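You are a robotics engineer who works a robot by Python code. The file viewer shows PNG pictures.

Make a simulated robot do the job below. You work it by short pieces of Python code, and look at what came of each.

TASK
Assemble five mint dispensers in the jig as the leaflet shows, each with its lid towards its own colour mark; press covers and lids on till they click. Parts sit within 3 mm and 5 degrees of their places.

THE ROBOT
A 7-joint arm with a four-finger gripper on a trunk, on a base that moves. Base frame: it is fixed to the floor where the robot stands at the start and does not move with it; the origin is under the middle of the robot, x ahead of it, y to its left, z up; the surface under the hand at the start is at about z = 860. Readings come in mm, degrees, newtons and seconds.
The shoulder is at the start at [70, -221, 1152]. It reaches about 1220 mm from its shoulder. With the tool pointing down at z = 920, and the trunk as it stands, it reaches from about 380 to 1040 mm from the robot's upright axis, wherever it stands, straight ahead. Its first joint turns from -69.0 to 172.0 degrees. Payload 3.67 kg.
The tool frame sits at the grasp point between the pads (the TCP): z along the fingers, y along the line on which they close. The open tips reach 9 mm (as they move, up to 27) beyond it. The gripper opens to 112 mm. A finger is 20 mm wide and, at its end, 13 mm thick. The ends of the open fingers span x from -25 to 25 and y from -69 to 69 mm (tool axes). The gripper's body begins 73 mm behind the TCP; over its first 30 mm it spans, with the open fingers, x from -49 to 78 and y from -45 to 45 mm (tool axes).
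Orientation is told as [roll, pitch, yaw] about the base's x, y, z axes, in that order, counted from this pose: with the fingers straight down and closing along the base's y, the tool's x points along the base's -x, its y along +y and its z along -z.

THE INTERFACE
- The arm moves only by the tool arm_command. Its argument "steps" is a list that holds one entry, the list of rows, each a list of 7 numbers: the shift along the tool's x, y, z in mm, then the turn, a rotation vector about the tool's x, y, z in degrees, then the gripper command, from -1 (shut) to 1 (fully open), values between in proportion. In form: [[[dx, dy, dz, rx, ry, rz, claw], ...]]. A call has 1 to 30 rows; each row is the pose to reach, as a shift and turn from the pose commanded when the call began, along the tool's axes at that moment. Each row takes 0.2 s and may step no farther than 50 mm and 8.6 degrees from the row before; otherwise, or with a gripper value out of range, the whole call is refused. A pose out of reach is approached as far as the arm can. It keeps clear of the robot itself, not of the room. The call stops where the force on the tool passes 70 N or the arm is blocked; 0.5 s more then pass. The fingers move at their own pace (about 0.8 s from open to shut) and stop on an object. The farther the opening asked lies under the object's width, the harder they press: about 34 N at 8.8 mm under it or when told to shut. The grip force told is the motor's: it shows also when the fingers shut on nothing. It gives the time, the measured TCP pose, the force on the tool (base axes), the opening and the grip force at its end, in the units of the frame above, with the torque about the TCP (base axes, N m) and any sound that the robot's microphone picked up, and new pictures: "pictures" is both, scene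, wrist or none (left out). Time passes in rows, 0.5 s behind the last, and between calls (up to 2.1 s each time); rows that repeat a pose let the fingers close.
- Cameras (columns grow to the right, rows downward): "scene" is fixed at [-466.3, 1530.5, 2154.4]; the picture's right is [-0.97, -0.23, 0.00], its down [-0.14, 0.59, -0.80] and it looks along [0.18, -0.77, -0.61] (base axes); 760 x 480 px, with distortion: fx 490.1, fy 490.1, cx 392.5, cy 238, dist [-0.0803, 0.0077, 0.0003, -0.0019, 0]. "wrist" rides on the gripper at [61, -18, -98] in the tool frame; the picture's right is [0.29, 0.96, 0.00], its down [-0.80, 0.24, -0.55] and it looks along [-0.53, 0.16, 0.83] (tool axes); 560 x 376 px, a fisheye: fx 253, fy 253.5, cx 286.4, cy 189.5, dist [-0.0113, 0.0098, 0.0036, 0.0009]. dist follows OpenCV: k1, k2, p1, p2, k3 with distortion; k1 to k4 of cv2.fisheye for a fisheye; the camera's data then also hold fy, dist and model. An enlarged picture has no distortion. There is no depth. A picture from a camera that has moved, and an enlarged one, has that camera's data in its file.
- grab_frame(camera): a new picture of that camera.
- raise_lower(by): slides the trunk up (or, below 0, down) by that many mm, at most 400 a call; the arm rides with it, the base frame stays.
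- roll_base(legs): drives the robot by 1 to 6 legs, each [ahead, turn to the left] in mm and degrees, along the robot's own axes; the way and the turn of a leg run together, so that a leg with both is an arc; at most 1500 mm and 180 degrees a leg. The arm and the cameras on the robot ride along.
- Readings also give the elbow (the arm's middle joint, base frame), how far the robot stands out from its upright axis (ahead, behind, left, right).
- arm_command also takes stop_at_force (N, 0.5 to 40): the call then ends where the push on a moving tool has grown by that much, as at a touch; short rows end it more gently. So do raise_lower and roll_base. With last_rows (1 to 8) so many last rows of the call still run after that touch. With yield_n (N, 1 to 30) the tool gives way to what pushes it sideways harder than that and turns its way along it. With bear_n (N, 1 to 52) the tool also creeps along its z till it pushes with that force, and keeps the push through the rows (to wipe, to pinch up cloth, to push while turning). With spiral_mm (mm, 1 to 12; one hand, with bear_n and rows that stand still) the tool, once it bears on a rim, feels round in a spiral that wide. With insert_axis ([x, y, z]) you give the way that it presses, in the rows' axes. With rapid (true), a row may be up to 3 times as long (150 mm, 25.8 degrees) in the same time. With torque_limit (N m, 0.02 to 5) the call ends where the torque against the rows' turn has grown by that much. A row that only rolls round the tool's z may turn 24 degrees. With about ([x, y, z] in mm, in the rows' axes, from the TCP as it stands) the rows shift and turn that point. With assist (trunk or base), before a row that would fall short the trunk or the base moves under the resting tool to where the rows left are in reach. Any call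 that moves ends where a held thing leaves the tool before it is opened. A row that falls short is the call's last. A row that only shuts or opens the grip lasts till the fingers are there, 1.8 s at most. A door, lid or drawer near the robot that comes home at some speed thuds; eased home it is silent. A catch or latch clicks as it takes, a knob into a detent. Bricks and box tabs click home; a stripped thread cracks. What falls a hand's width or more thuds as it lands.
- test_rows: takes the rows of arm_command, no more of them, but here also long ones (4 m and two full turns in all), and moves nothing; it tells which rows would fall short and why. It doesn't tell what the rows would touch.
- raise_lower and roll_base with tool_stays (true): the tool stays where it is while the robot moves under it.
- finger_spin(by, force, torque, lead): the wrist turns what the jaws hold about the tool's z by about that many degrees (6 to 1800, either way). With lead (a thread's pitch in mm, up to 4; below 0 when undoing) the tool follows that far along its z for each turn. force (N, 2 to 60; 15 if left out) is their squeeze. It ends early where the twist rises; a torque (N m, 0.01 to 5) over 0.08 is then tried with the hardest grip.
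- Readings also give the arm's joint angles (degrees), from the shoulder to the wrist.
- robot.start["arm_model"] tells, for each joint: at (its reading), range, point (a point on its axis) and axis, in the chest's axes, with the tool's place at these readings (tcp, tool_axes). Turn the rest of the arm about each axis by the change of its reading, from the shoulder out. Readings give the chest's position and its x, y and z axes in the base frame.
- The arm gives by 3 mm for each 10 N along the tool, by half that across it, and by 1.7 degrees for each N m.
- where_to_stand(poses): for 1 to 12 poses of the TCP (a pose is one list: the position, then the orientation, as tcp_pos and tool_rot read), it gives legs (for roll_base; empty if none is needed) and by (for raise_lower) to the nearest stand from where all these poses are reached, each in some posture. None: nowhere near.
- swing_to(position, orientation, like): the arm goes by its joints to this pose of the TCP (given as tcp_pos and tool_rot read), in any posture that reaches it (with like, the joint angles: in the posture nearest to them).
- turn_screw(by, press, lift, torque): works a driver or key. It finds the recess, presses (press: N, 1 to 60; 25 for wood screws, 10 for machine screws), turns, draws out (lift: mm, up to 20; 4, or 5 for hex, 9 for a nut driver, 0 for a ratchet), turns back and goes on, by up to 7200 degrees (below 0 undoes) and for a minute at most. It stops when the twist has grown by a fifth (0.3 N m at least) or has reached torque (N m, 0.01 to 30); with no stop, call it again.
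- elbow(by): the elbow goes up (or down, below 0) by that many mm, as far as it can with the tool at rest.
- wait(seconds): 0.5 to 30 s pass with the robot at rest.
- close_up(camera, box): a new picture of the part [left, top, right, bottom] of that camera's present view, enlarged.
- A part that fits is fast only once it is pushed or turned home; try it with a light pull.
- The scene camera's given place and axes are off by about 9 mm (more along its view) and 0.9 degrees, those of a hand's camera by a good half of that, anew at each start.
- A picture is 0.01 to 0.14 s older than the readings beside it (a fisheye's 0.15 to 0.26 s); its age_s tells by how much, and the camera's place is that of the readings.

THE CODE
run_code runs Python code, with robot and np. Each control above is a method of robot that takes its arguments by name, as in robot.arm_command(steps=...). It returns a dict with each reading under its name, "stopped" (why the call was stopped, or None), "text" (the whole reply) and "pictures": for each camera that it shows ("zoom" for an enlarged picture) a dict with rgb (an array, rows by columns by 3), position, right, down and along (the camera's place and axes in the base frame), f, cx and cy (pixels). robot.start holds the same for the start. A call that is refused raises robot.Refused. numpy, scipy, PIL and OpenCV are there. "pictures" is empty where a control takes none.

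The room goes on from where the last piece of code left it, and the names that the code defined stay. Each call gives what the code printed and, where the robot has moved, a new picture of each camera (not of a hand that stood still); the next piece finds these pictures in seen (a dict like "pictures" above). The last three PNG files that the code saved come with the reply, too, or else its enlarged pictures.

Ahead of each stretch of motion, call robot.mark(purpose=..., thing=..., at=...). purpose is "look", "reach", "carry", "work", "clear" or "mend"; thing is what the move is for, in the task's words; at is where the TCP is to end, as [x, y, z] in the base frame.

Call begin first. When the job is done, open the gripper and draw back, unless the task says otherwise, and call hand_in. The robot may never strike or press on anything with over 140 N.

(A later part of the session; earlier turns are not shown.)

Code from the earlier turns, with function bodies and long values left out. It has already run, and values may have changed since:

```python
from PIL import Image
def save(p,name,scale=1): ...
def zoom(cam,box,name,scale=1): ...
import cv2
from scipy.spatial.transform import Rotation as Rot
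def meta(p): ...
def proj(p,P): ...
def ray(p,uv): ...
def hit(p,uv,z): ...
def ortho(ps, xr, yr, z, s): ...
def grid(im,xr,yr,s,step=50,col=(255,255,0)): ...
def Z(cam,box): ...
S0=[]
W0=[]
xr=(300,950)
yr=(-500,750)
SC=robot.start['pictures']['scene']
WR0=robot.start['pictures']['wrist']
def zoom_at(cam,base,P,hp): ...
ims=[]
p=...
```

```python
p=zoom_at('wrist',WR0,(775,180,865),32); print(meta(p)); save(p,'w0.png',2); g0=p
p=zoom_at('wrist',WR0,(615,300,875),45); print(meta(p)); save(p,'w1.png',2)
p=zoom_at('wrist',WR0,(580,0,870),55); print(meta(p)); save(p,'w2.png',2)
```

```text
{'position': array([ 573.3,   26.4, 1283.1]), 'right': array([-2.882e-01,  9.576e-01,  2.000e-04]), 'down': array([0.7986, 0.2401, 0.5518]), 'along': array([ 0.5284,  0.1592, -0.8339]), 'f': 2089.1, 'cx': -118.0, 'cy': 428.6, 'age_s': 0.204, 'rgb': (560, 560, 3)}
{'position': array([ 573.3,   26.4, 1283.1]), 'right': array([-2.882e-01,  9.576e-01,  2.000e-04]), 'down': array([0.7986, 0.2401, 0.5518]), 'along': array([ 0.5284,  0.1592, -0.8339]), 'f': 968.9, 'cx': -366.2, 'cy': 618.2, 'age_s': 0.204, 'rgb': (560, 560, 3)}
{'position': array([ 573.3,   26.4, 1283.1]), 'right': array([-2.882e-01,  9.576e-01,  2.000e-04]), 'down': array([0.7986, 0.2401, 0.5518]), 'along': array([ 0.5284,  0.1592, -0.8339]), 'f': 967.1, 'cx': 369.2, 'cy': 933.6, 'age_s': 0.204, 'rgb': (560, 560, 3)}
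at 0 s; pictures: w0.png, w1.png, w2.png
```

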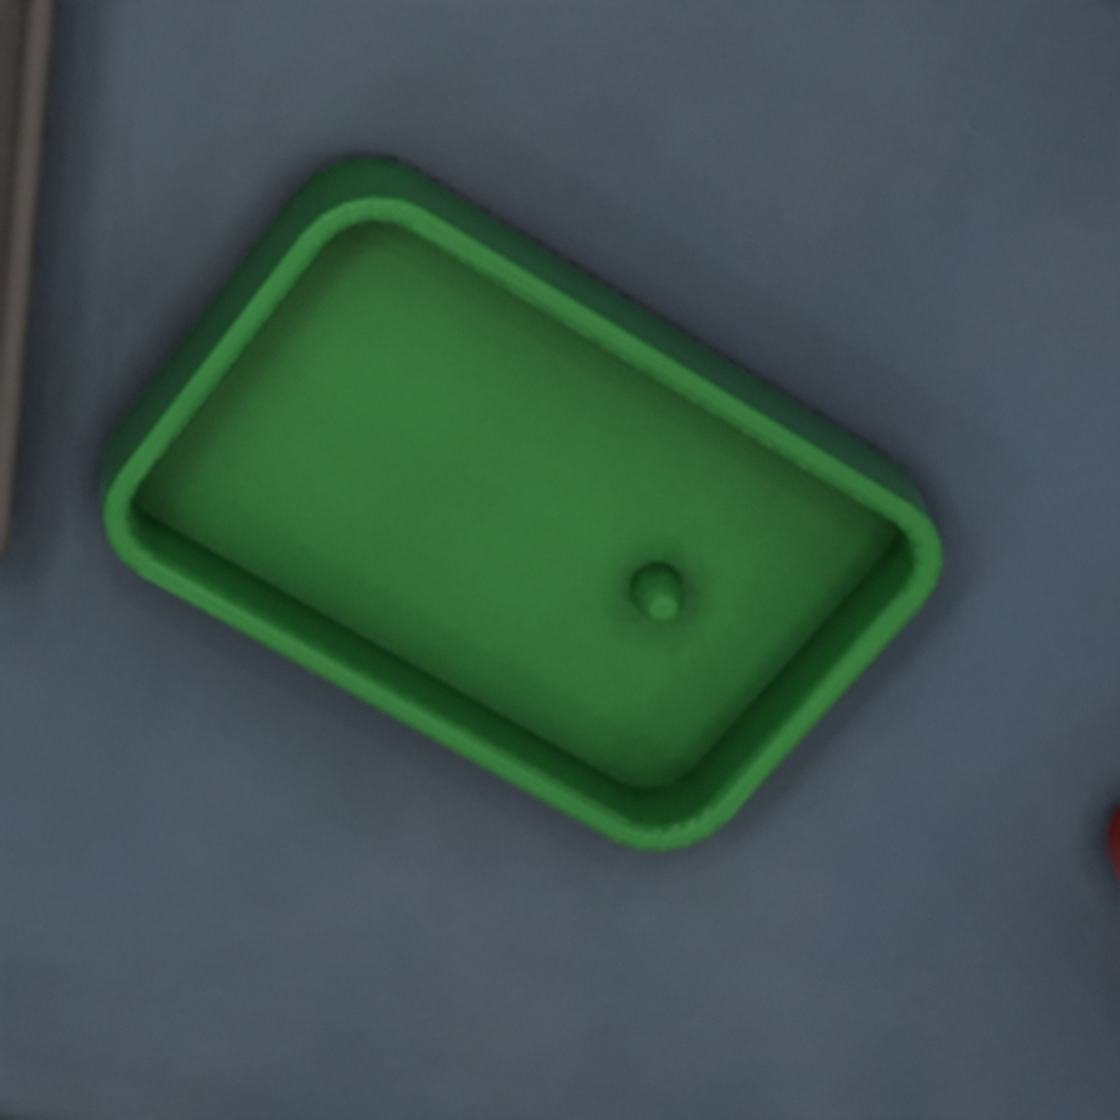

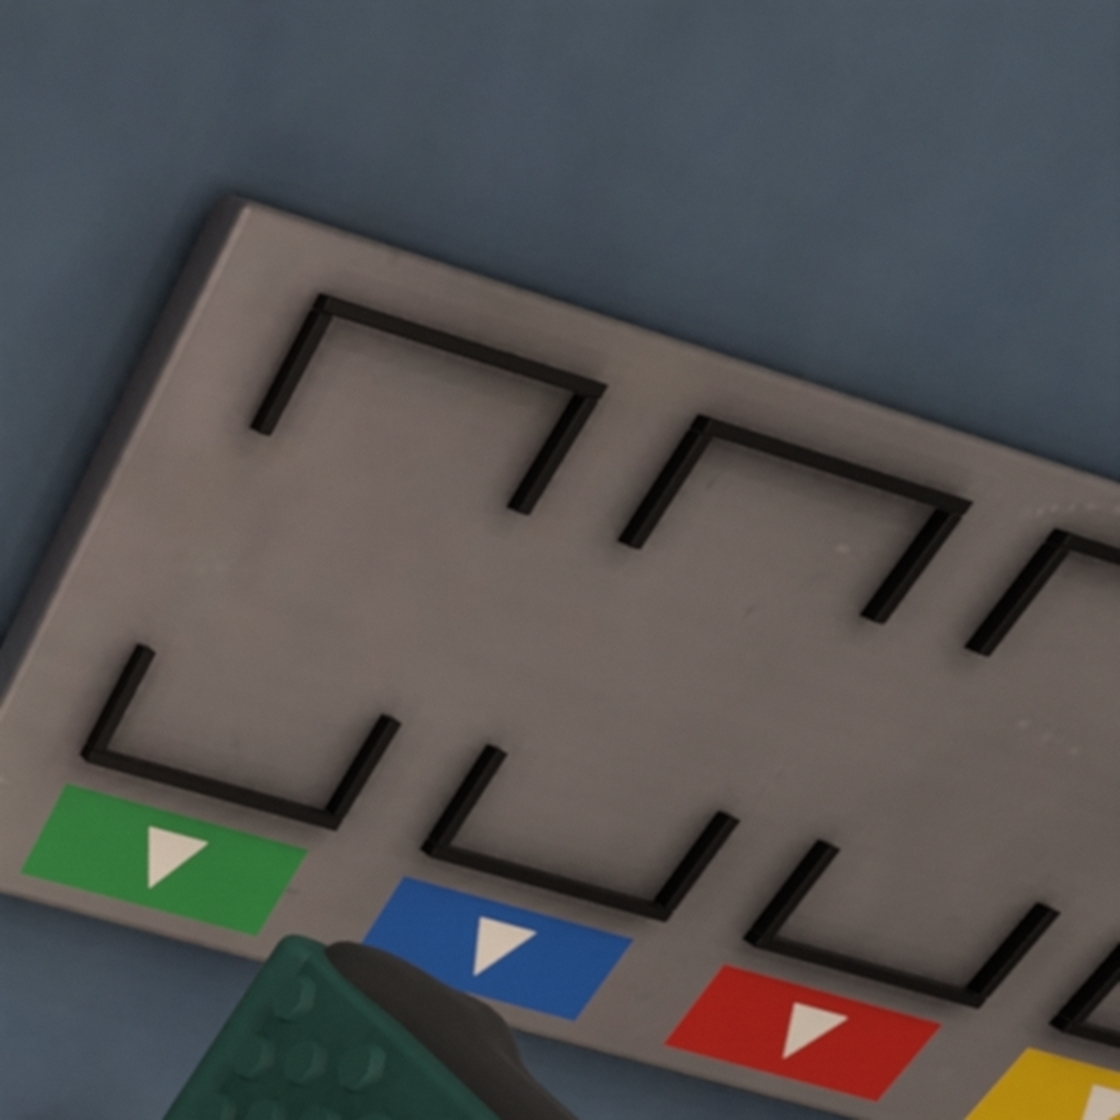

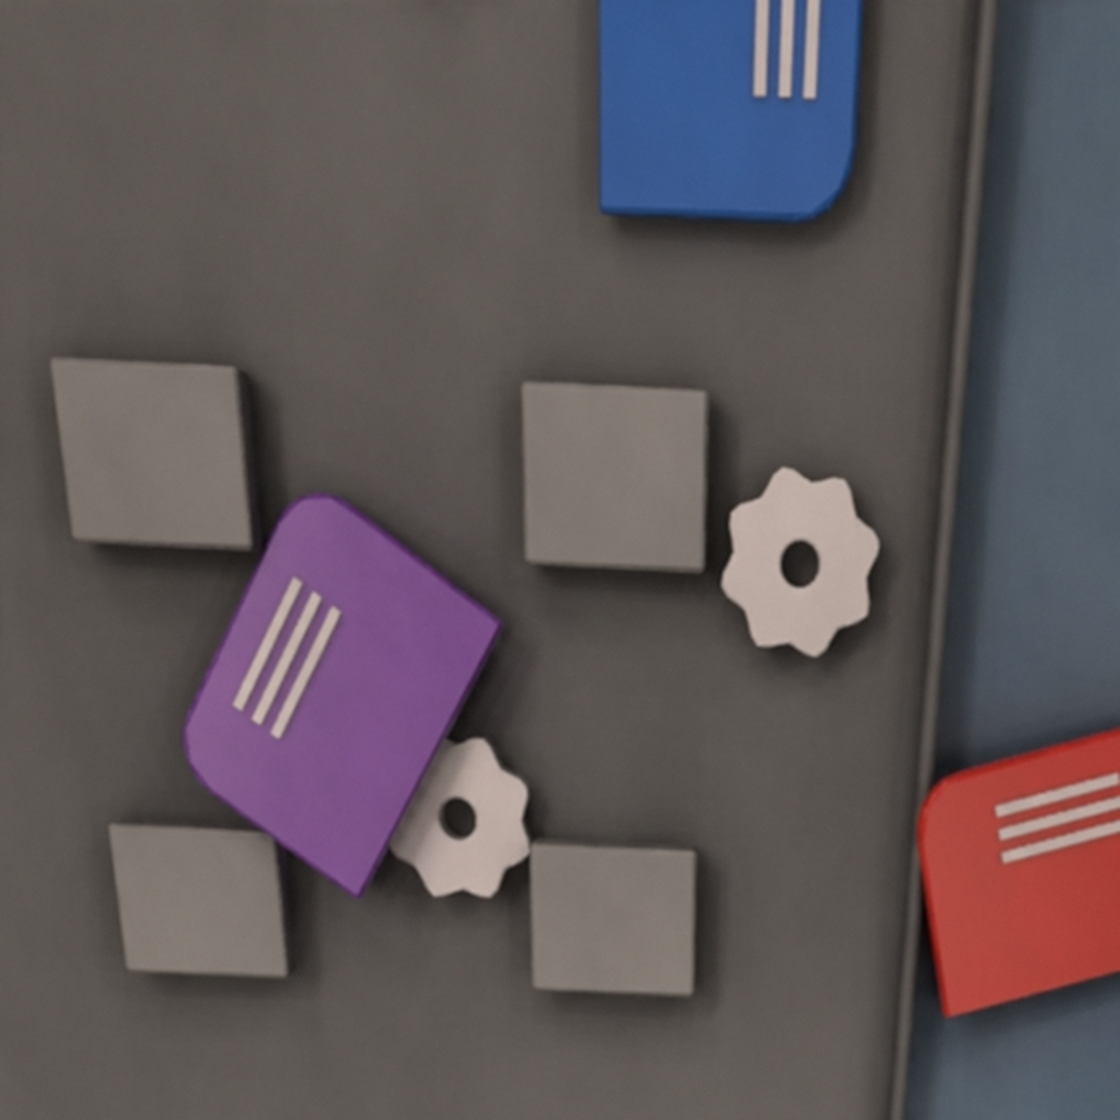

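```python
SZ=[]
for t in range(150,340,50):
    for l in range(110,300,80):
        SZ.append(robot.close_up(camera='scene',box=[l,t,l+100,t+63])['pictures']['zoom'])
WZ=[]
for t in range(0,260,50):
    for l in range(30,500,50):
        try: WZ.append(robot.close_up(camera='wrist',box=[l,t,l+64,t+64])['pictures']['zoom'])
        except robot.Refused as e: print(l,t,e)
print(len(SZ),len(WZ),[round(p['f']) for p in WZ])
def ortho(ps,xr,yr,z,s):
    if isinstance(ps,dict): ps=[ps]
    H=int(round((xr[1]-xr[0])*s)); W=int(round((yr[1]-yr[0])*s))
    X=xr[1]-(np.arange(H)+.5)/s; Y=yr[1]-(np.arange(W)+.5)/s
    P=np.stack([X[:,None]+0*Y[None],Y[None]+0*X[:,None],np.full((H,W),float(z))],-1)
    return warp(ps,P)
def warp(ps,P):
    if isinstance(ps,dict): ps=[ps]
    out=np.zeros(P.shape[:2]+(3,),np.uint8); best=np.zeros(P.shape[:2])
    for p in ps:
        h,w=p['rgb'].shape[:2]
        uvs=proj(p,P[::8,::8]); 
        if not ((uvs[...,0]>-50)&(uvs[...,0]<w+50)&(uvs[...,1]>-50)&(uvs[...,1]<h+50)).any(): continue
        uv=proj(p,P).astype(np.float32)
        im=cv2.remap(p['rgb'],uv[...,0],uv[...,1],cv2.INTER_CUBIC)
        sc=np.minimum(np.minimum(uv[...,0],w-1-uv[...,0]),np.minimum(uv[...,1],h-1-uv[...,1]))
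        if 'dist' in p: sc=np.minimum(sc,1.0)
        m=(sc>best)&((P-np.asarray(p['position']))@np.asarray(p['along'])>0)
        out[m]=im[m]; best[m]=sc[m]
    return out
xr=(430,1120);yr=(-560,700)
Image.fromarray(grid(ortho([SC]+SZ,xr,yr,860,1.5),xr,yr,1.5)).save('os.png')
Image.fromarray(grid(ortho([WR0]+WZ,xr,yr,860,1.5),xr,yr,1.5)).save('ow.png')
```

```text
12 60 [387, 761, 1018, 1210, 1366, 1362, 1206, 1014, 753, 388, 319, 958, 1336, 1594, 1749, 1746, 1590, 1326, 949, 319, 747, 1128, 1523, 1868, 2039, 2039, 1859, 1513, 1118, 738, 850, 1259, 1659, 1980, 2089, 2089, 1973, 1649, 1249, 841, 782, 1173, 1569, 1907, 2089, 2089, 1901, 1562, 1163, 774, 655, 1012, 1397, 1698, 1850, 1846, 1695, 1388, 1002, 647]
at 0 s; pictures: os.png, ow.png
```

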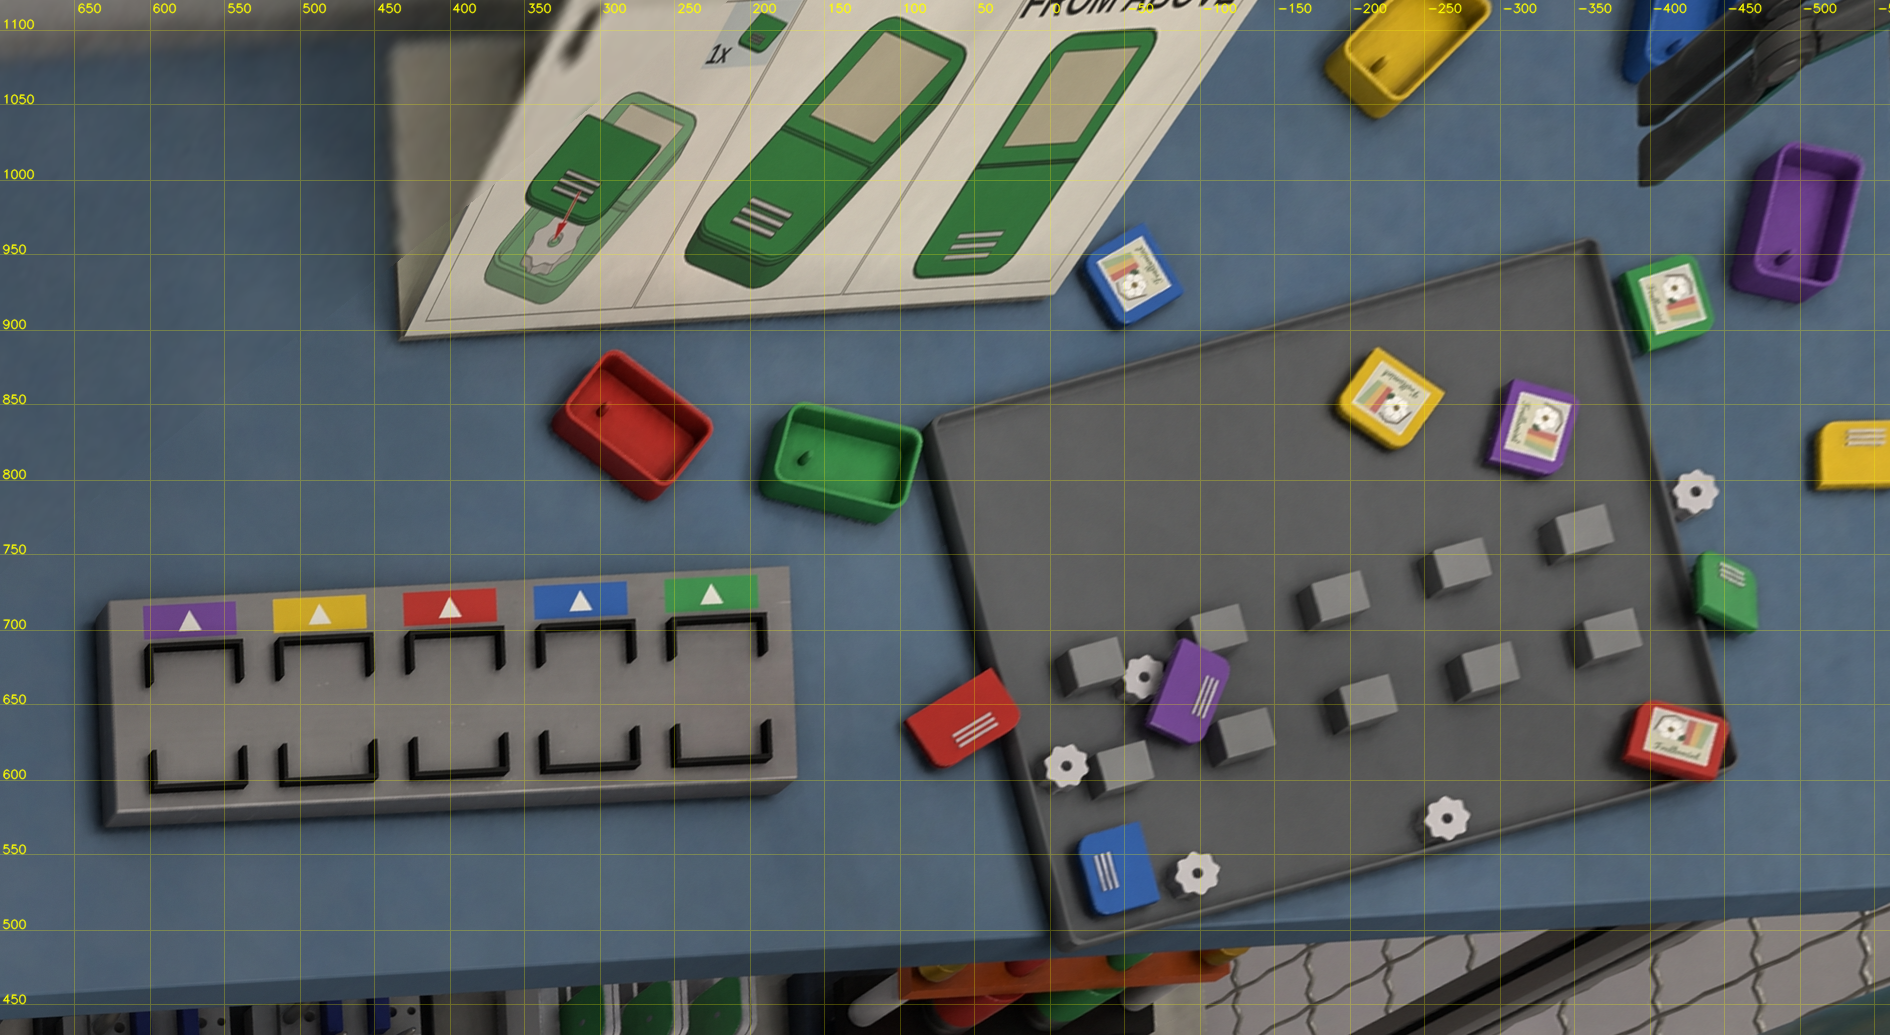

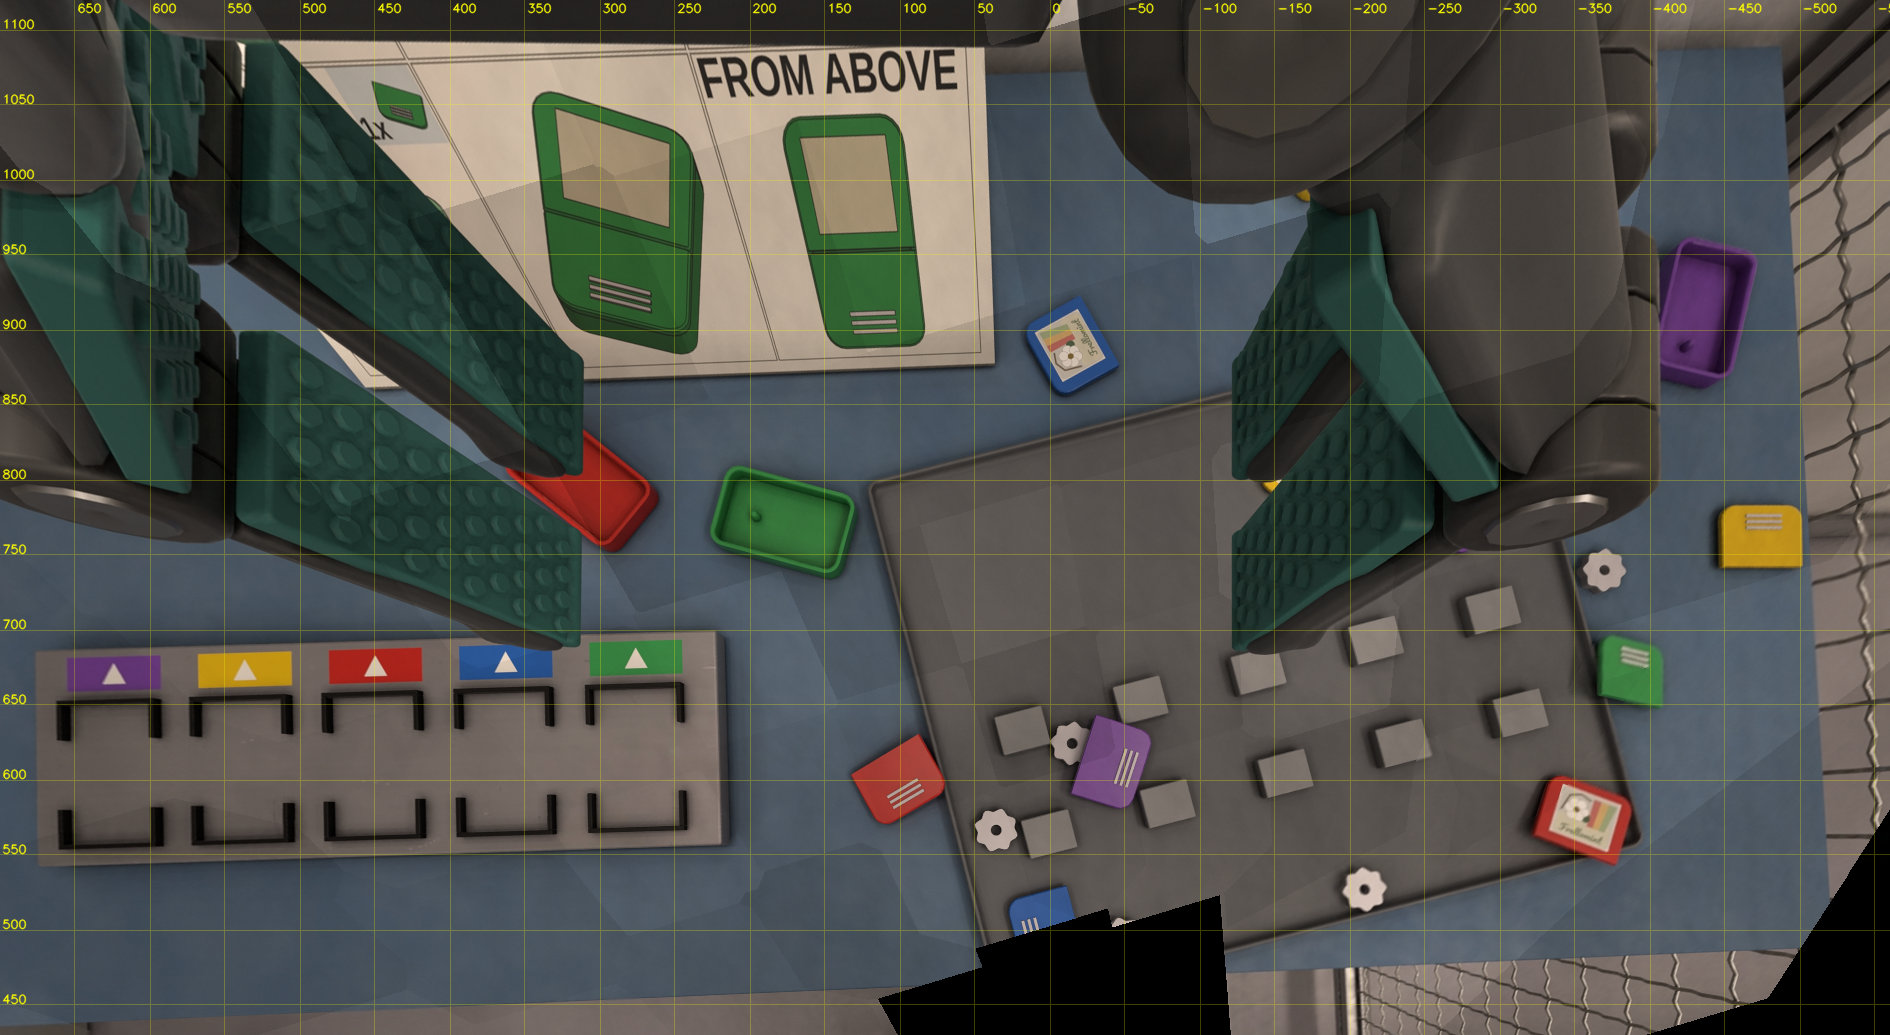

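```python
from scipy import ndimage as ndi
from scipy.optimize import least_squares
def o2w(u,v): return np.array([1120-(v+.5)/1.5,700-(u+.5)/1.5])
def crop(ps,c,z,h,s): return ortho(ps,(c[0]-h,c[0]+h),(c[1]-h,c[1]+h),z,s)
def blob(ps,c,z,kind,h=14,s=10):
    im=crop(ps,c,z,h,s).astype(float)
    n=im.shape[0]; mid=n//2
    if kind=='tri':
        g=im.min(2); g=ndi.gaussian_filter(g,1.5); hi=np.median(g[mid-10:mid+10,mid-10:mid+10]); lo=np.percentile(g,25); m=g>(hi+lo)/2
    else:
        g=ndi.gaussian_filter(im.mean(2),1.5); lo=np.percentile(g[mid-20:mid+20,mid-20:mid+20],10); hi=np.percentile(g[mid-70:mid+70,mid-70:mid+70],80); m=g<(hi+lo)/2
    L,k=ndi.label(m)
    d,(iy,ix)=ndi.distance_transform_edt(~m,return_indices=True)
    l=L[iy[mid,mid],ix[mid,mid]]; mm=ndi.binary_fill_holes(L==l); vy,vx=ndi.center_of_mass(mm)
    return np.array([c[0]+h-(vy+.5)/s,c[1]+h-(vx+.5)/s,z]),mm.sum()/s/s
sp={'A':(1066,766),'B':(1143,677),'D':(1447,818),'E':(1696,491),'tp':(190,623),'ty':(320,616),'tr':(450,609),'tb':(580,602),'tg':(711,596)}
wp={'A':(996,830),'B':(1072,743),'D':(1364,889),'E':(1604,570),'tp':(114,676),'ty':(245,672),'tr':(375,668),'tb':(506,664),'tg':(636,660)}
obsS={};obsW={}
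for k in sp:
    kind='tri' if k[0]=='t' else 'hole'
    a,aa=blob(SZ,o2w(*sp[k]),860,kind); b,bb=blob(WZ,o2w(*wp[k]),860,kind)
    obsS[k]=a;obsW[k]=b; print(k,a.round(1),round(aa),b.round(1),round(bb))
def sheet(ims,cols):
    h=max(i.shape[0] for i in ims); w=max(i.shape[1] for i in ims); rows=(len(ims)+cols-1)//cols
    o=np.zeros((rows*h,cols*w,3),np.uint8)
    for n,i in enumerate(ims): o[n//cols*h:n//cols*h+i.shape[0],n%cols*w:n%cols*w+i.shape[1]]=i
    return o
pairs=[((1134,285),(1070,356)),((1673,728),(1577,809)),((1790,230),(1700,320)),((840,460),(783,520))]
ims=[grid(crop(SZ,o2w(*a).round(),860,50,4.5),(round(o2w(*a)[0])-50,round(o2w(*a)[0])+50),(round(o2w(*a)[1])-50,round(o2w(*a)[1])+50),4.5,20) for a,b in pairs]+[grid(crop(WZ,o2w(*b).round(),860,50,4.5),(round(o2w(*b)[0])-50,round(o2w(*b)[0])+50),(round(o2w(*b)[1])-50,round(o2w(*b)[1])+50),4.5,20) for a,b in pairs]
Image.fromarray(sheet(ims,4)).save('c.png')
```

```text
A [609.3 -11.1 860. ] 36 [566.6  35.9 860. ] 40
B [667.  -70.6 860. ] 269 [624.4 -14.9 860. ] 40
D [ 574.4 -264.9  860. ] 35 [ 527.  -209.8  860. ] 34
E [ 792.2 -430.7  860. ] 35 [ 739.9 -369.7  860. ] 35
tp [704.1 573.4 860. ] 108 [668.7 624.  860. ] 117
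ty [708.5 486.8 860. ] 106 [671.2 536.7 860. ] 110
tr [713.  399.9 860. ] 108 [673.9 449.6 860. ] 110
tb [717.5 312.8 860. ] 112 [676.6 362.8 860. ] 113
tg [722.  225.6 860. ] 111 [679.1 276.  860. ] 108
at 0 s; pictures: c.png
```

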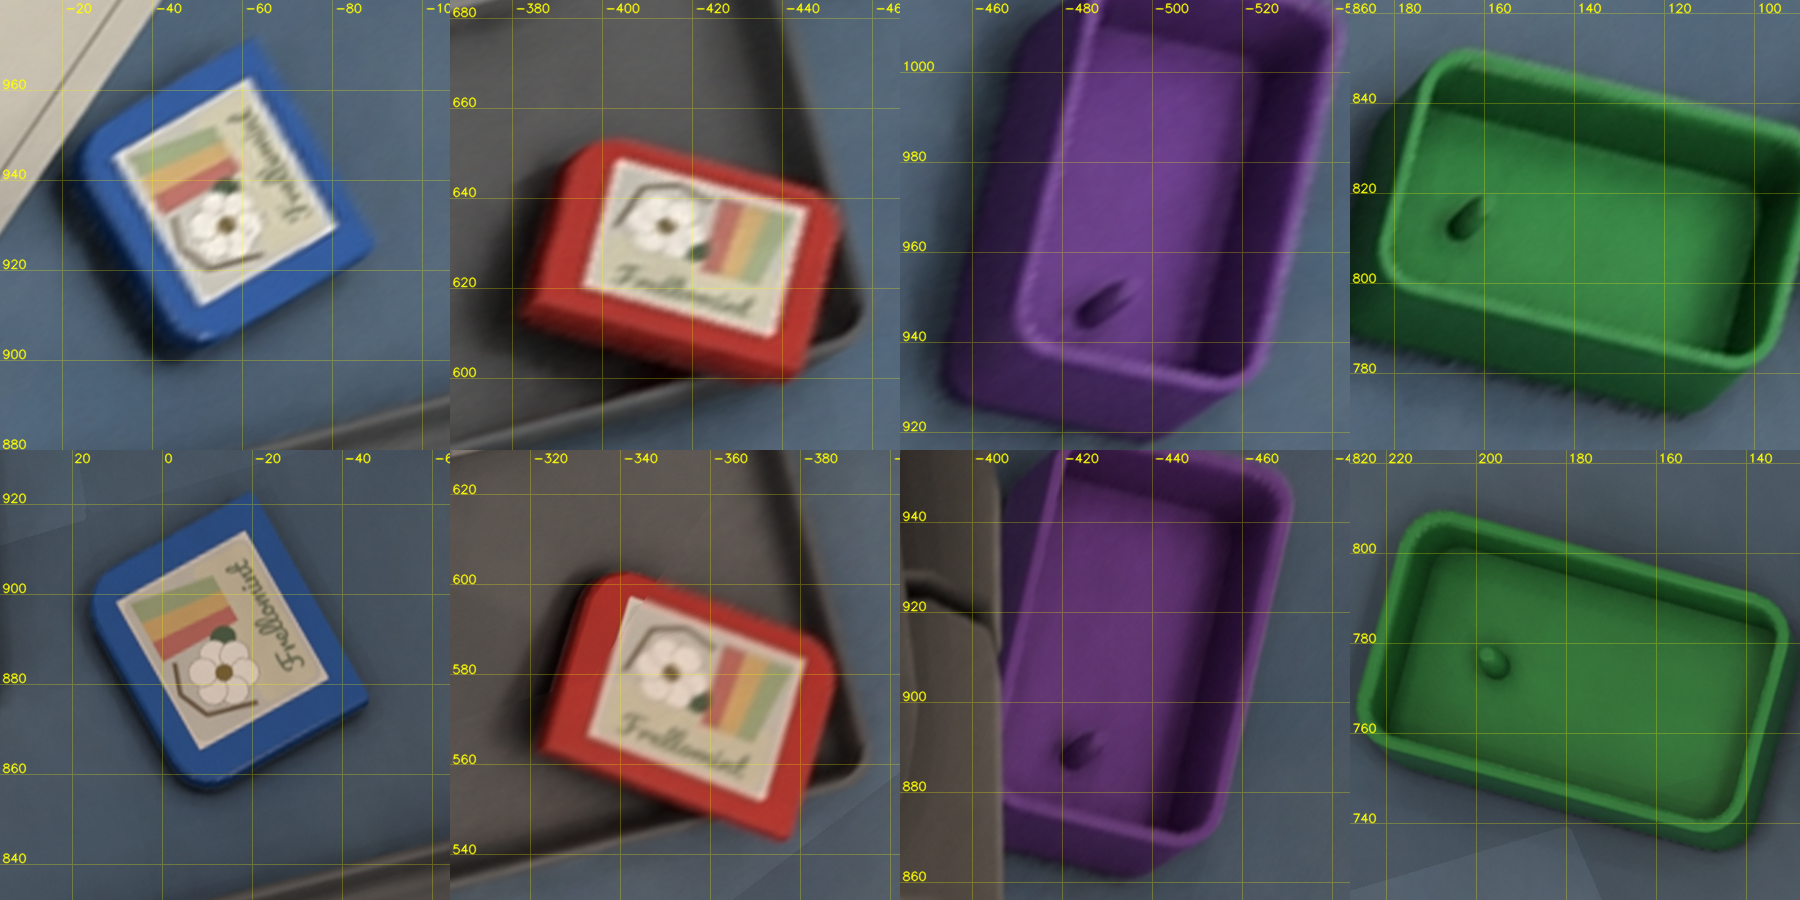

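```python
R0=np.diag([-1.,1,-1])
def rpy2R(rpy): return Rot.from_euler('xyz',rpy,degrees=True).as_matrix()@R0
def R2rpy(R): return Rot.from_matrix(R@R0.T).as_euler('xyz',degrees=True)
def camR(p):
    M=np.stack([p['right'],p['down'],p['along']],1); u,s,vt=np.linalg.svd(M); return u@vt
st=robot.start
print(st['tcp_pos'],st['tool_rot'],repr(WR0['right']))
Rt=rpy2R(st['tool_rot']); 
print(Rt.T@(WR0['position']-np.array(st['tcp_pos'])), Rt.T@camR(WR0))
# view in tool coordinates at the tip plane
def toolplane(ps,tcp,Rt,z,xr,yr,s):
    H=int((xr[1]-xr[0])*s);W=int((yr[1]-yr[0])*s)
    X=xr[0]+(np.arange(H)+.5)/s; Y=yr[1]-(np.arange(W)+.5)/s
    Q=np.stack([X[:,None]+0*Y[None],Y[None]+0*X[:,None],np.full((H,W),float(z))],-1)
    im=warp(ps,Q@Rt.T+tcp); ov=im.copy()
    for x in np.arange(np.ceil(xr[0]/10)*10,xr[1],10):
        v=int(round((x-xr[0])*s-.5)); cv2.line(ov,(0,v),(W,v),(255,255,0),1); cv2.putText(im,'%d'%x,(2,v-2),0,.4,(255,255,0),1)
    for y in np.arange(np.ceil(yr[0]/10)*10,yr[1],10):
        u=int(round((yr[1]-y)*s-.5)); cv2.line(ov,(u,0),(u,H),(255,255,0),1); cv2.putText(im,'%d'%y,(u+2,12),0,.4,(255,255,0),1)
    return cv2.addWeighted(im,.8,ov,.2,0)
im=toolplane([WR0]+WZ,np.array(st['tcp_pos']),Rt,9,(-45,45),(-90,90),10)
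Image.fromarray(np.clip(im*1.6,0,255).astype(np.uint8)).save('c.png')
p=zoom_at('scene',SC,(634,45,1200),25); save(p,'s.png',2)
```

```text
[634.1, 45.5, 1186.1] [0.0, -0.1, -0.1] array([-2.882e-01,  9.576e-01,  2.000e-04])
[ 60.59718222 -19.20608687 -97.10590988] [[ 2.89810868e-01 -7.99150634e-01 -5.26657313e-01]
 [ 9.57083650e-01  2.41562186e-01  1.60120569e-01]
 [-7.39962397e-04 -5.50459785e-01  8.34861352e-01]]
at 0 s; pictures: c.png, s.png
```

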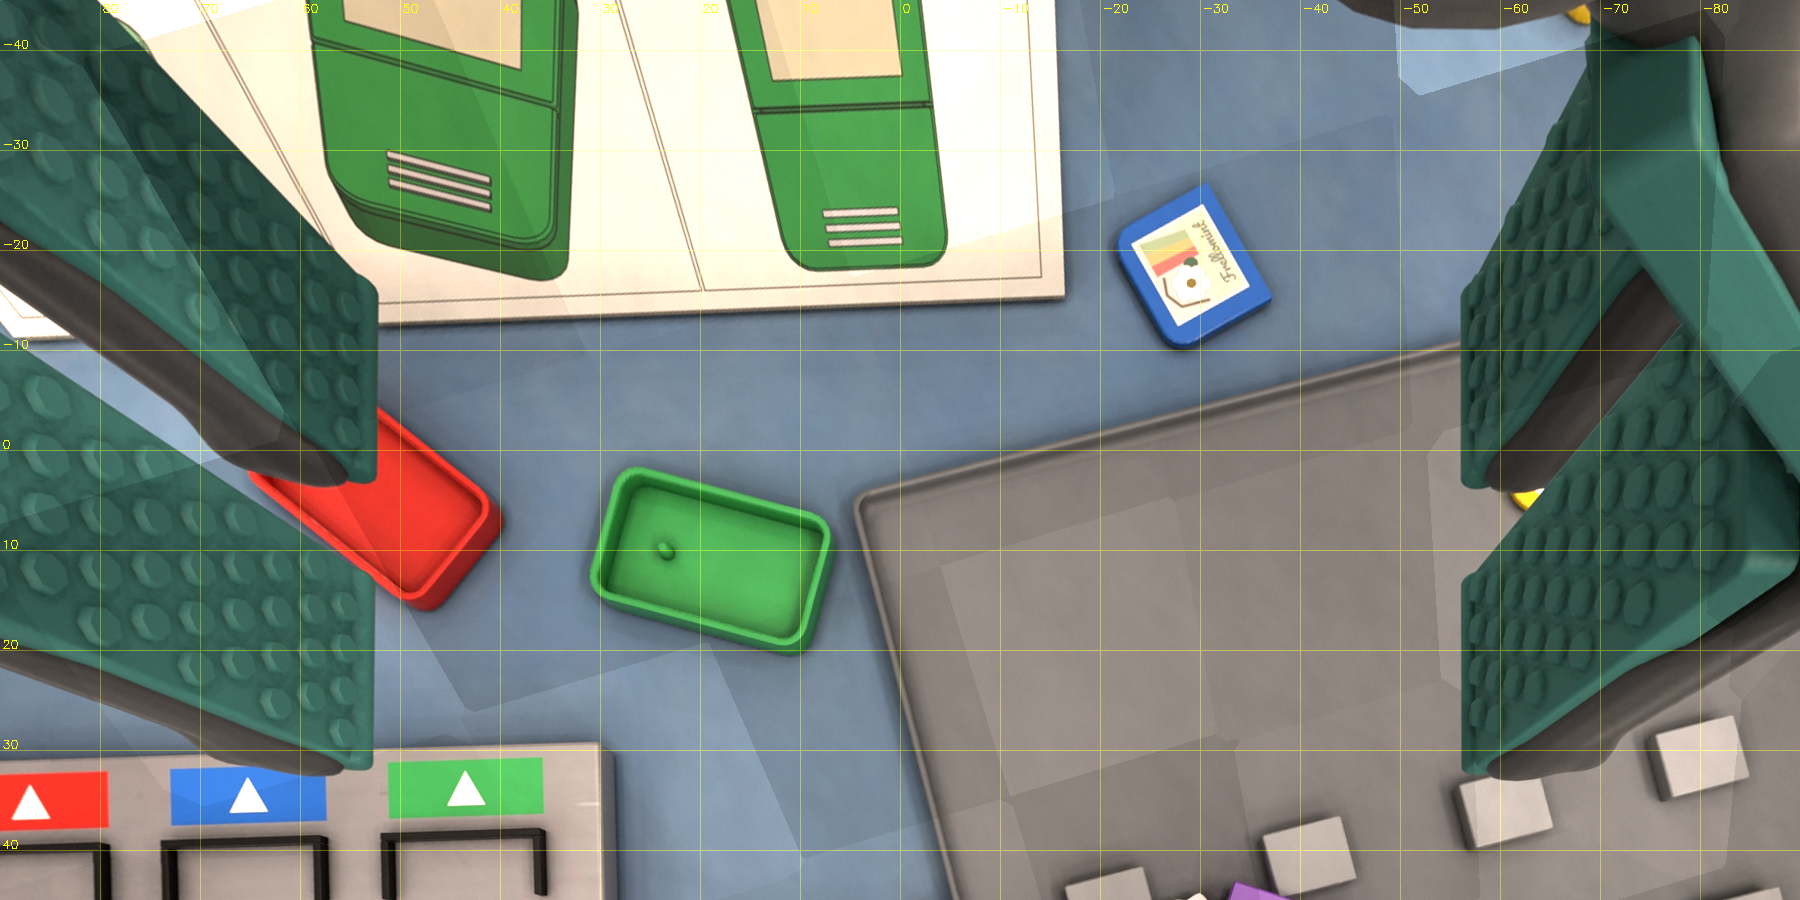

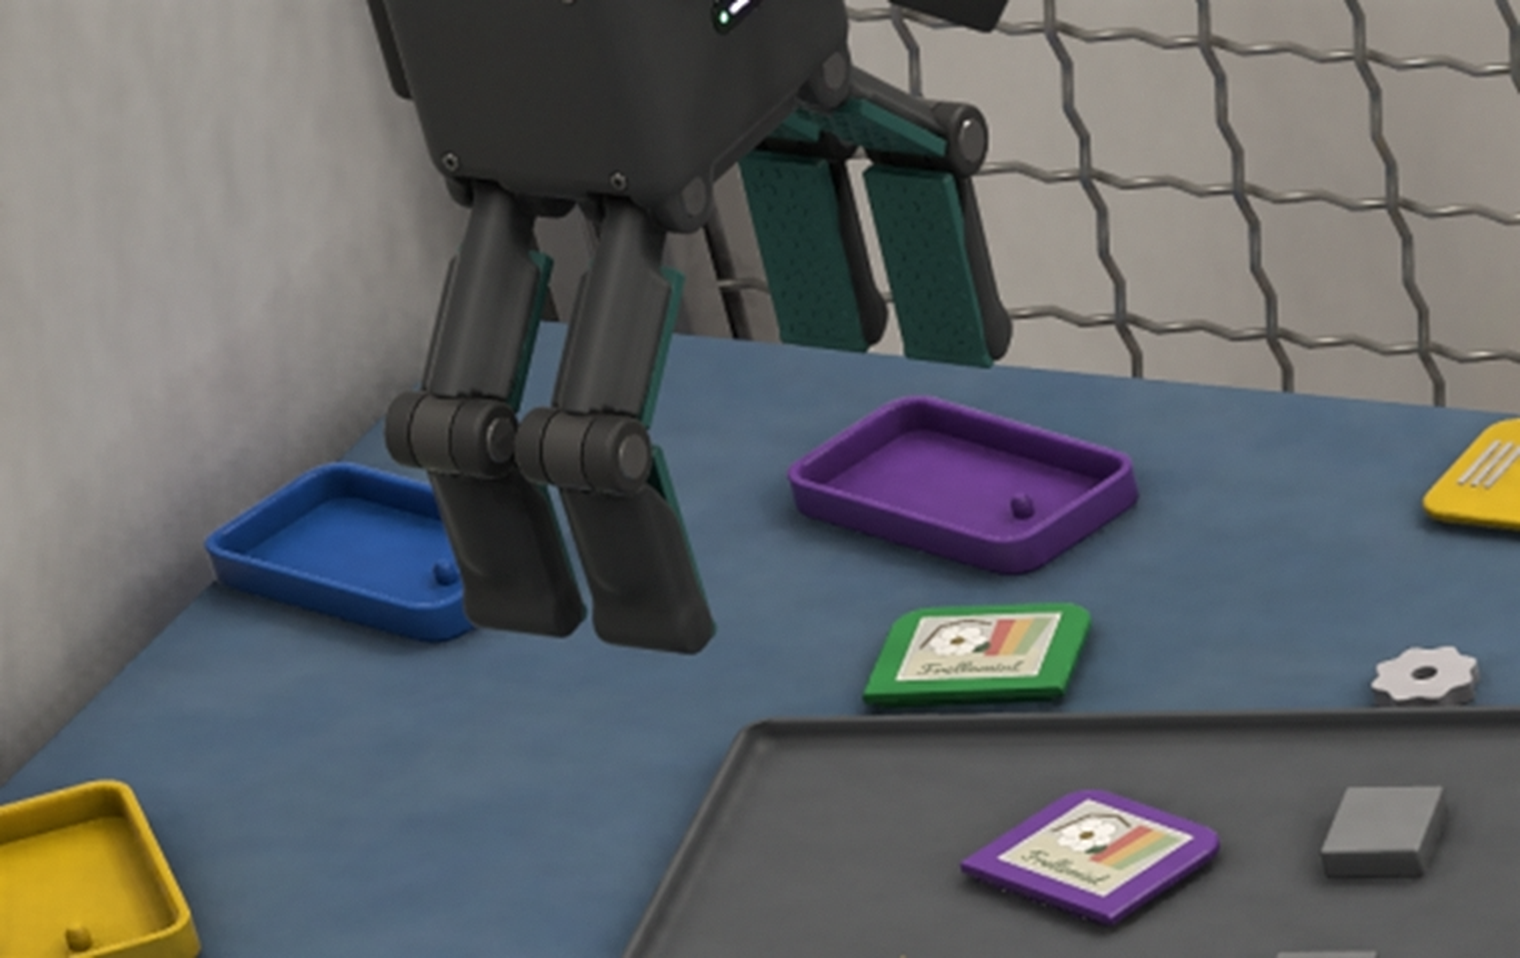

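```python
# nominal wrist camera in tool frame
Rtc=R0.T@camR(WR0); ptc=np.array([61.,-18.,-98.])
print(Rtc.round(4))
def toolpose_of(p):  # tool pose implied by a raw wrist picture
    R=camR(p)@Rtc.T; return np.asarray(p['position'])-R@ptc,R
print(toolpose_of(WR0))
CAL={'scene':np.zeros(6),'wrist':np.zeros(6)}   # shift (cam axes, mm), rotvec (cam axes, deg)
def campose(p,d):
    R=camR(p); return np.asarray(p['position'])+R@d[:3], R@Rot.from_rotvec(d[3:],degrees=True).as_matrix()
def kind_of(p): return 'scene' if abs(p['position'][2]-2154.4)<1 else 'wrist'
def fix(p,cal=None):
    if isinstance(p,list): return [fix(q,cal) for q in p]
    o,R=campose(p,(cal or CAL)[kind_of(p)]); q=dict(p); q.update(position=o,right=R[:,0],down=R[:,1],along=R[:,2]); return q
def camdir(p,P):
    d=camR(p).T@(np.asarray(P)-p['position']); return d/np.linalg.norm(d)
OBS=[] # (picture, point name, unit dir in camera axes, sigma rad)
obsS['B']=blob(SZ,(668.4,-62.2),860,'hole')[0]; print(obsS['B'])
obsS['fb']=np.array([930.1,-56.5,860]); obsW['fb']=np.array([882.5,-13.7,860])
obsS['fr']=np.array([633.7,-414.1,860]); obsW['fr']=np.array([580.3,-351.3,860])
for k in obsS:
    OBS.append((SC,k,camdir(SC,obsS[k]),0.3/2200)); OBS.append((WR0,k,camdir(WR0,obsW[k]),0.3/450))
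tcp0=np.array(st['tcp_pos']); 
FING=[((-25,56,9),(-16.5,52.2)),((-5,56,9),(3.3,52.3)),((5,56,9),(12.3,52.6)),((25,56,9),(32,52.7)),((-25,-56,9),(-16,-56.1)),((-5,-56,9),(3.8,-56.1)),((5,-56,9),(12.5,-56.2)),((25,-56,9),(32.3,-56.2))]
FOBS=[(np.array(a,float),camdir(WR0,tcp0+Rt@np.array([b[0],b[1],9]))) for a,b in FING]
def angres(o,R,P,d):
    v=R.T@(P-o); v=v/np.linalg.norm(v); a=np.cross(d,[0,1,0]); a/=np.linalg.norm(a); b=np.cross(d,a); return np.array([v@a,v@b])
names=list(obsS)
def res(x):
    ds,dw=x[:6],x[6:12]; P={k:x[12+3*i:15+3*i] for i,k in enumerate(names)}
    r=[ds[:3]/[7,7,12],ds[3:]/.6,dw[:3]/[4,4,7],dw[3:]/.35]
    for p,k,d,s in OBS:
        o,R=campose(p,ds if kind_of(p)=='scene' else dw); r.append(angres(o,R,P[k],d)/s)
    o=ptc+Rtc@dw[:3]; R=Rtc@Rot.from_rotvec(dw[3:],degrees=True).as_matrix()
    for a,d in FOBS: r.append(angres(o,R,a,d)/(0.5/130))
    zt=np.array([P[k][2] for k in ['tp','ty','tr','tb','tg']]); r.append((zt-zt.mean())/.05)
    r.append(np.array([P['A'][2]-P['D'][2],P['A'][2]-P['B'][2]])/.05); r.append([(P['A'][2]-P['E'][2]-3)/2,(P['E'][2]-868)/5])
    return np.concatenate(r)
x0=np.concatenate([np.zeros(12)]+[obsW[k] for k in names])
sol=least_squares(res,x0); print(sol.cost,sol.x[:12].round(2)); 
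for i,k in enumerate(names): print(k,sol.x[12+3*i:15+3*i].round(1))
CAL['scene']=sol.x[:6].copy();CAL['wrist']=sol.x[6:12].copy()
print(ptc+Rtc@CAL['wrist'][:3], sol.fun.round(1))
xr=(430,1120);yr=(-560,700)
Image.fromarray(grid(ortho(fix([SC]+SZ),xr,yr,868,1.5),xr,yr,1.5)).save('os.png')
```

```text
[[ 2.881e-01 -7.986e-01 -5.284e-01]
 [ 9.576e-01  2.402e-01  1.592e-01]
 [-2.000e-04 -5.519e-01  8.339e-01]]
(array([ 634.3,   44.4, 1185.1]), array([[-1.00000000e+00, -5.74540284e-16,  1.23565034e-16],
       [ 5.74540284e-16,  1.00000000e+00,  3.26554121e-17],
       [ 1.23565034e-16, -3.26554121e-17, -1.00000000e+00]]))
[667.03036674 -70.54390148 860.        ]
77.23219358580498 [-5.34 -9.38 -8.69 -0.84  0.34 -0.32 -1.41  5.73  1.41 -0.36 -0.06 -0.34]
A [575.7  35.9 869.4]
B [631.3 -15.9 869.5]
D [ 538.  -206.5  869.4]
E [ 749.5 -366.8  866.7]
tp [672.1 607.8 872. ]
ty [675.2 523.6 872. ]
tr [678.4 439.3 872. ]
tb [681.6 354.9 872. ]
tg [684.7 270.4 872. ]
fb [895.1 -13.4 859.6]
fr [ 590.4 -341.7  874.3]
[ 55.27066663 -17.7458706  -99.98605587] [-0.8 -1.3 -0.7 -1.4  0.6 -0.5 -0.4  1.4  0.2 -1.  -0.2 -1.  -2.2  4.6
 -2.8 -2.1  5.8 -4.3  3.6  4.9 -1.5 -0.6 -0.5 -1.4 -0.7  0.5 -0.9 -0.5
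  0.5 -0.1  0.6  1.2  0.2 -0.1  0.2  0.4 -0.1 -0.  -0.  -0.2 -0.5  0.1
 -0.2 -0.8 -1.2  0.2 -0.4 -1.5 -0.3 -0.1  0.  -0.3  0.1 -0.1  0.1  0.
 -0.2  0.1  0.2 -0.7 -0.1  0.4  0.1 -0.1  0.1  0.1  0.2 -0.9 -0.1  0.8
 -0.1 -0.1  0.1  0.  -0.  -0.1 -0.1 -0.2 -0.4 -0.1 -0.3]
at 0 s; pictures: os.png
```

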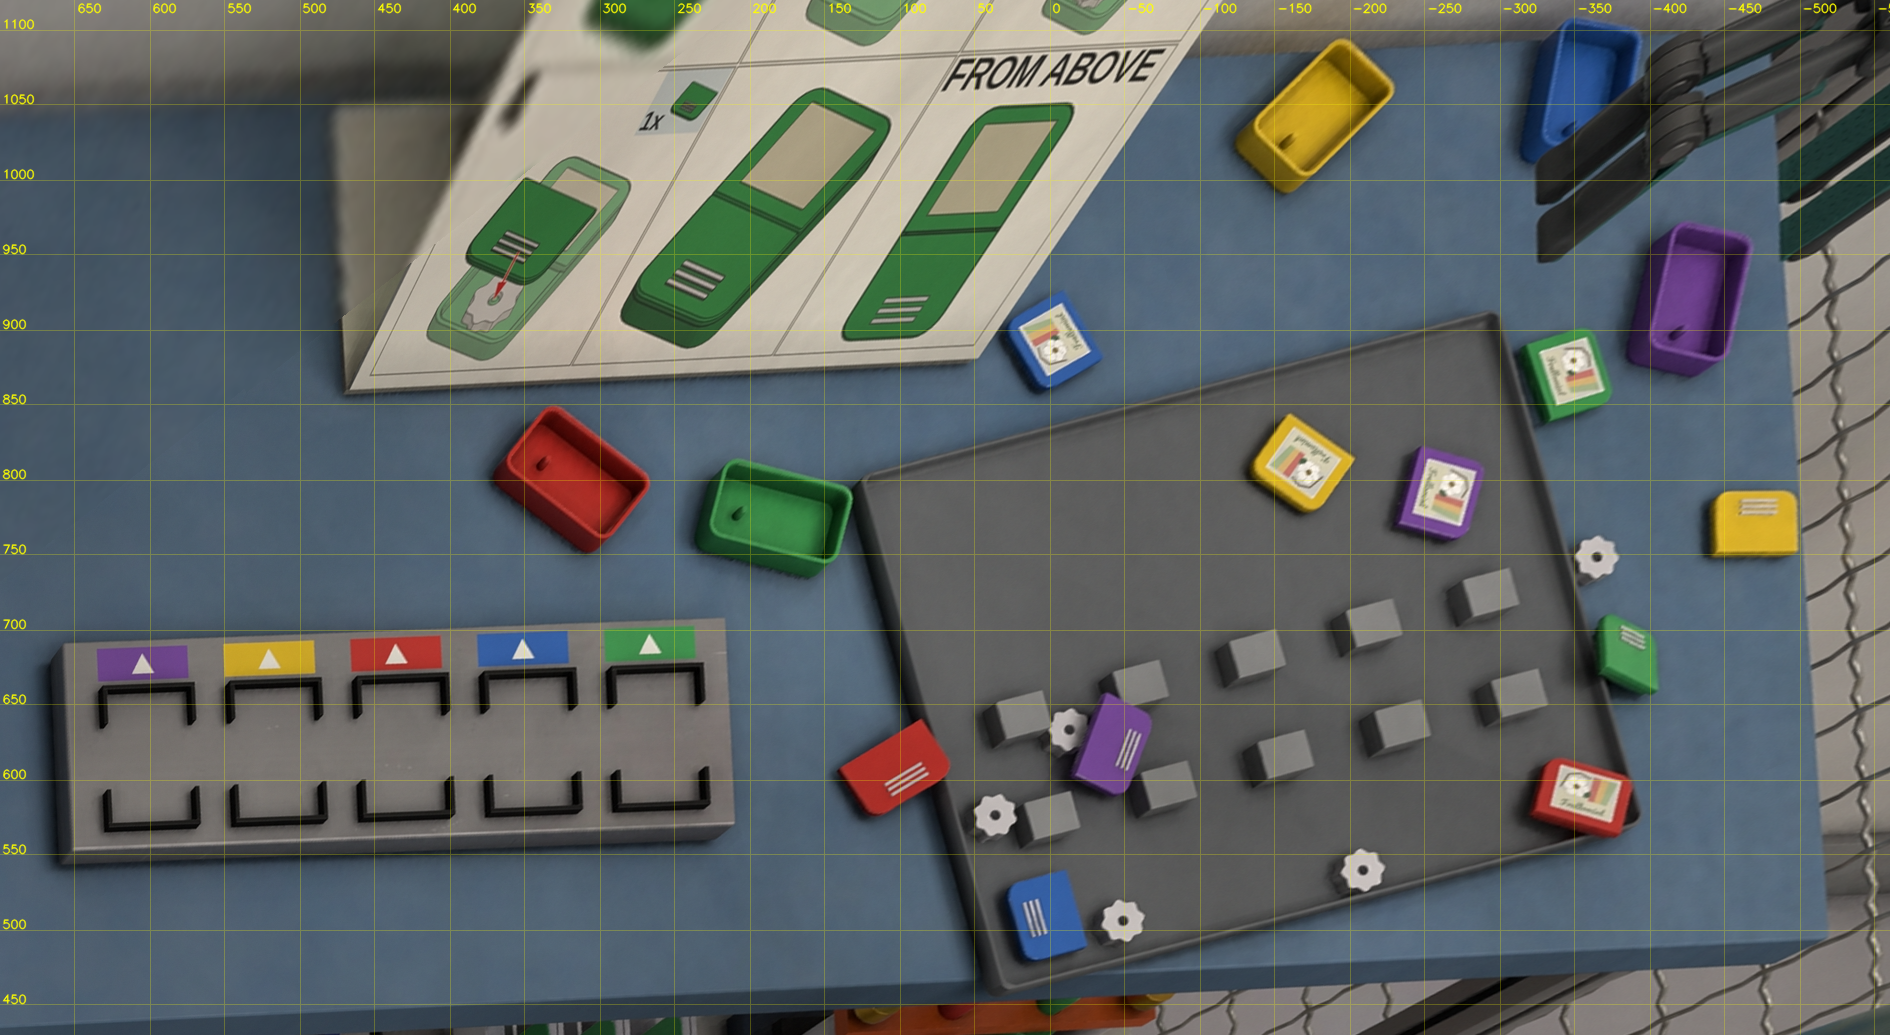

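```python
OBS=[o for o in OBS if not(o[1]=='B' and o[0] is SC)]
OBS.append((SC,'B',camdir(SC,[668.4,-62.2,860]),0.6/2200))
sol=least_squares(res,x0); print(sol.cost,sol.x[:12].round(2)); 
for i,k in enumerate(names): print(k,sol.x[12+3*i:15+3*i].round(1))
CAL['scene']=sol.x[:6].copy();CAL['wrist']=sol.x[6:12].copy()
print(ptc+Rtc@CAL['wrist'][:3])
def zat(cam,P,hp,base=None):
    base=base or (SC if cam=='scene' else WRc)
    return zoom_at(cam,fix(base),P,hp)
WRc=WR0
def look(ps,o,P,h,n=600):
    # view of the region about P, as seen from o
    a=np.asarray(P,float)-o; a/=np.linalg.norm(a); r=np.cross(a,[0,0,1.]); r/=np.linalg.norm(r); d=np.cross(a,r)
    t=(np.arange(n)+.5)/n*2*h-h
    return warp(ps,np.asarray(P,float)+t[None,:,None]*r+t[:,None,None]*d)
oS=fix(SC)['position']
ims=[]
for P in [(893,-3,862),(807,-168,865),(508,2,865),(575,36,866),(775,183,865),(607,105,866)]:
    p=zat('scene',P,20); ims.append(look(fix(p),oS,P,45))
Image.fromarray(np.clip(255*(sheet(ims,3)/255.)**.7,0,255).astype(np.uint8)).save('c.png')
p=zat('scene',(634,45,1330),60); save(p,'s.png',1.5)
```

```text
6.257899666822253 [ 2.28 -5.01  3.04 -0.88  0.1   0.31 -0.88  5.8   1.36 -0.35 -0.28 -0.28]
A [575.5  34.5 868.6]
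B [632.5 -15.4 868.6]
D [ 536.9 -207.8  868.6]
E [ 749.1 -370.8  865.5]
tp [673.4 602.5 874.5]
ty [676.1 518.8 874.5]
tr [678.9 435.  874.5]
tb [681.7 351.2 874.5]
tg [684.4 267.4 874.5]
fb [891.2 -14.4 865.1]
fr [ 589.5 -345.2  872. ]
[  55.4010627   -17.23012383 -100.06795059]
at 0 s; pictures: c.png, s.png
```

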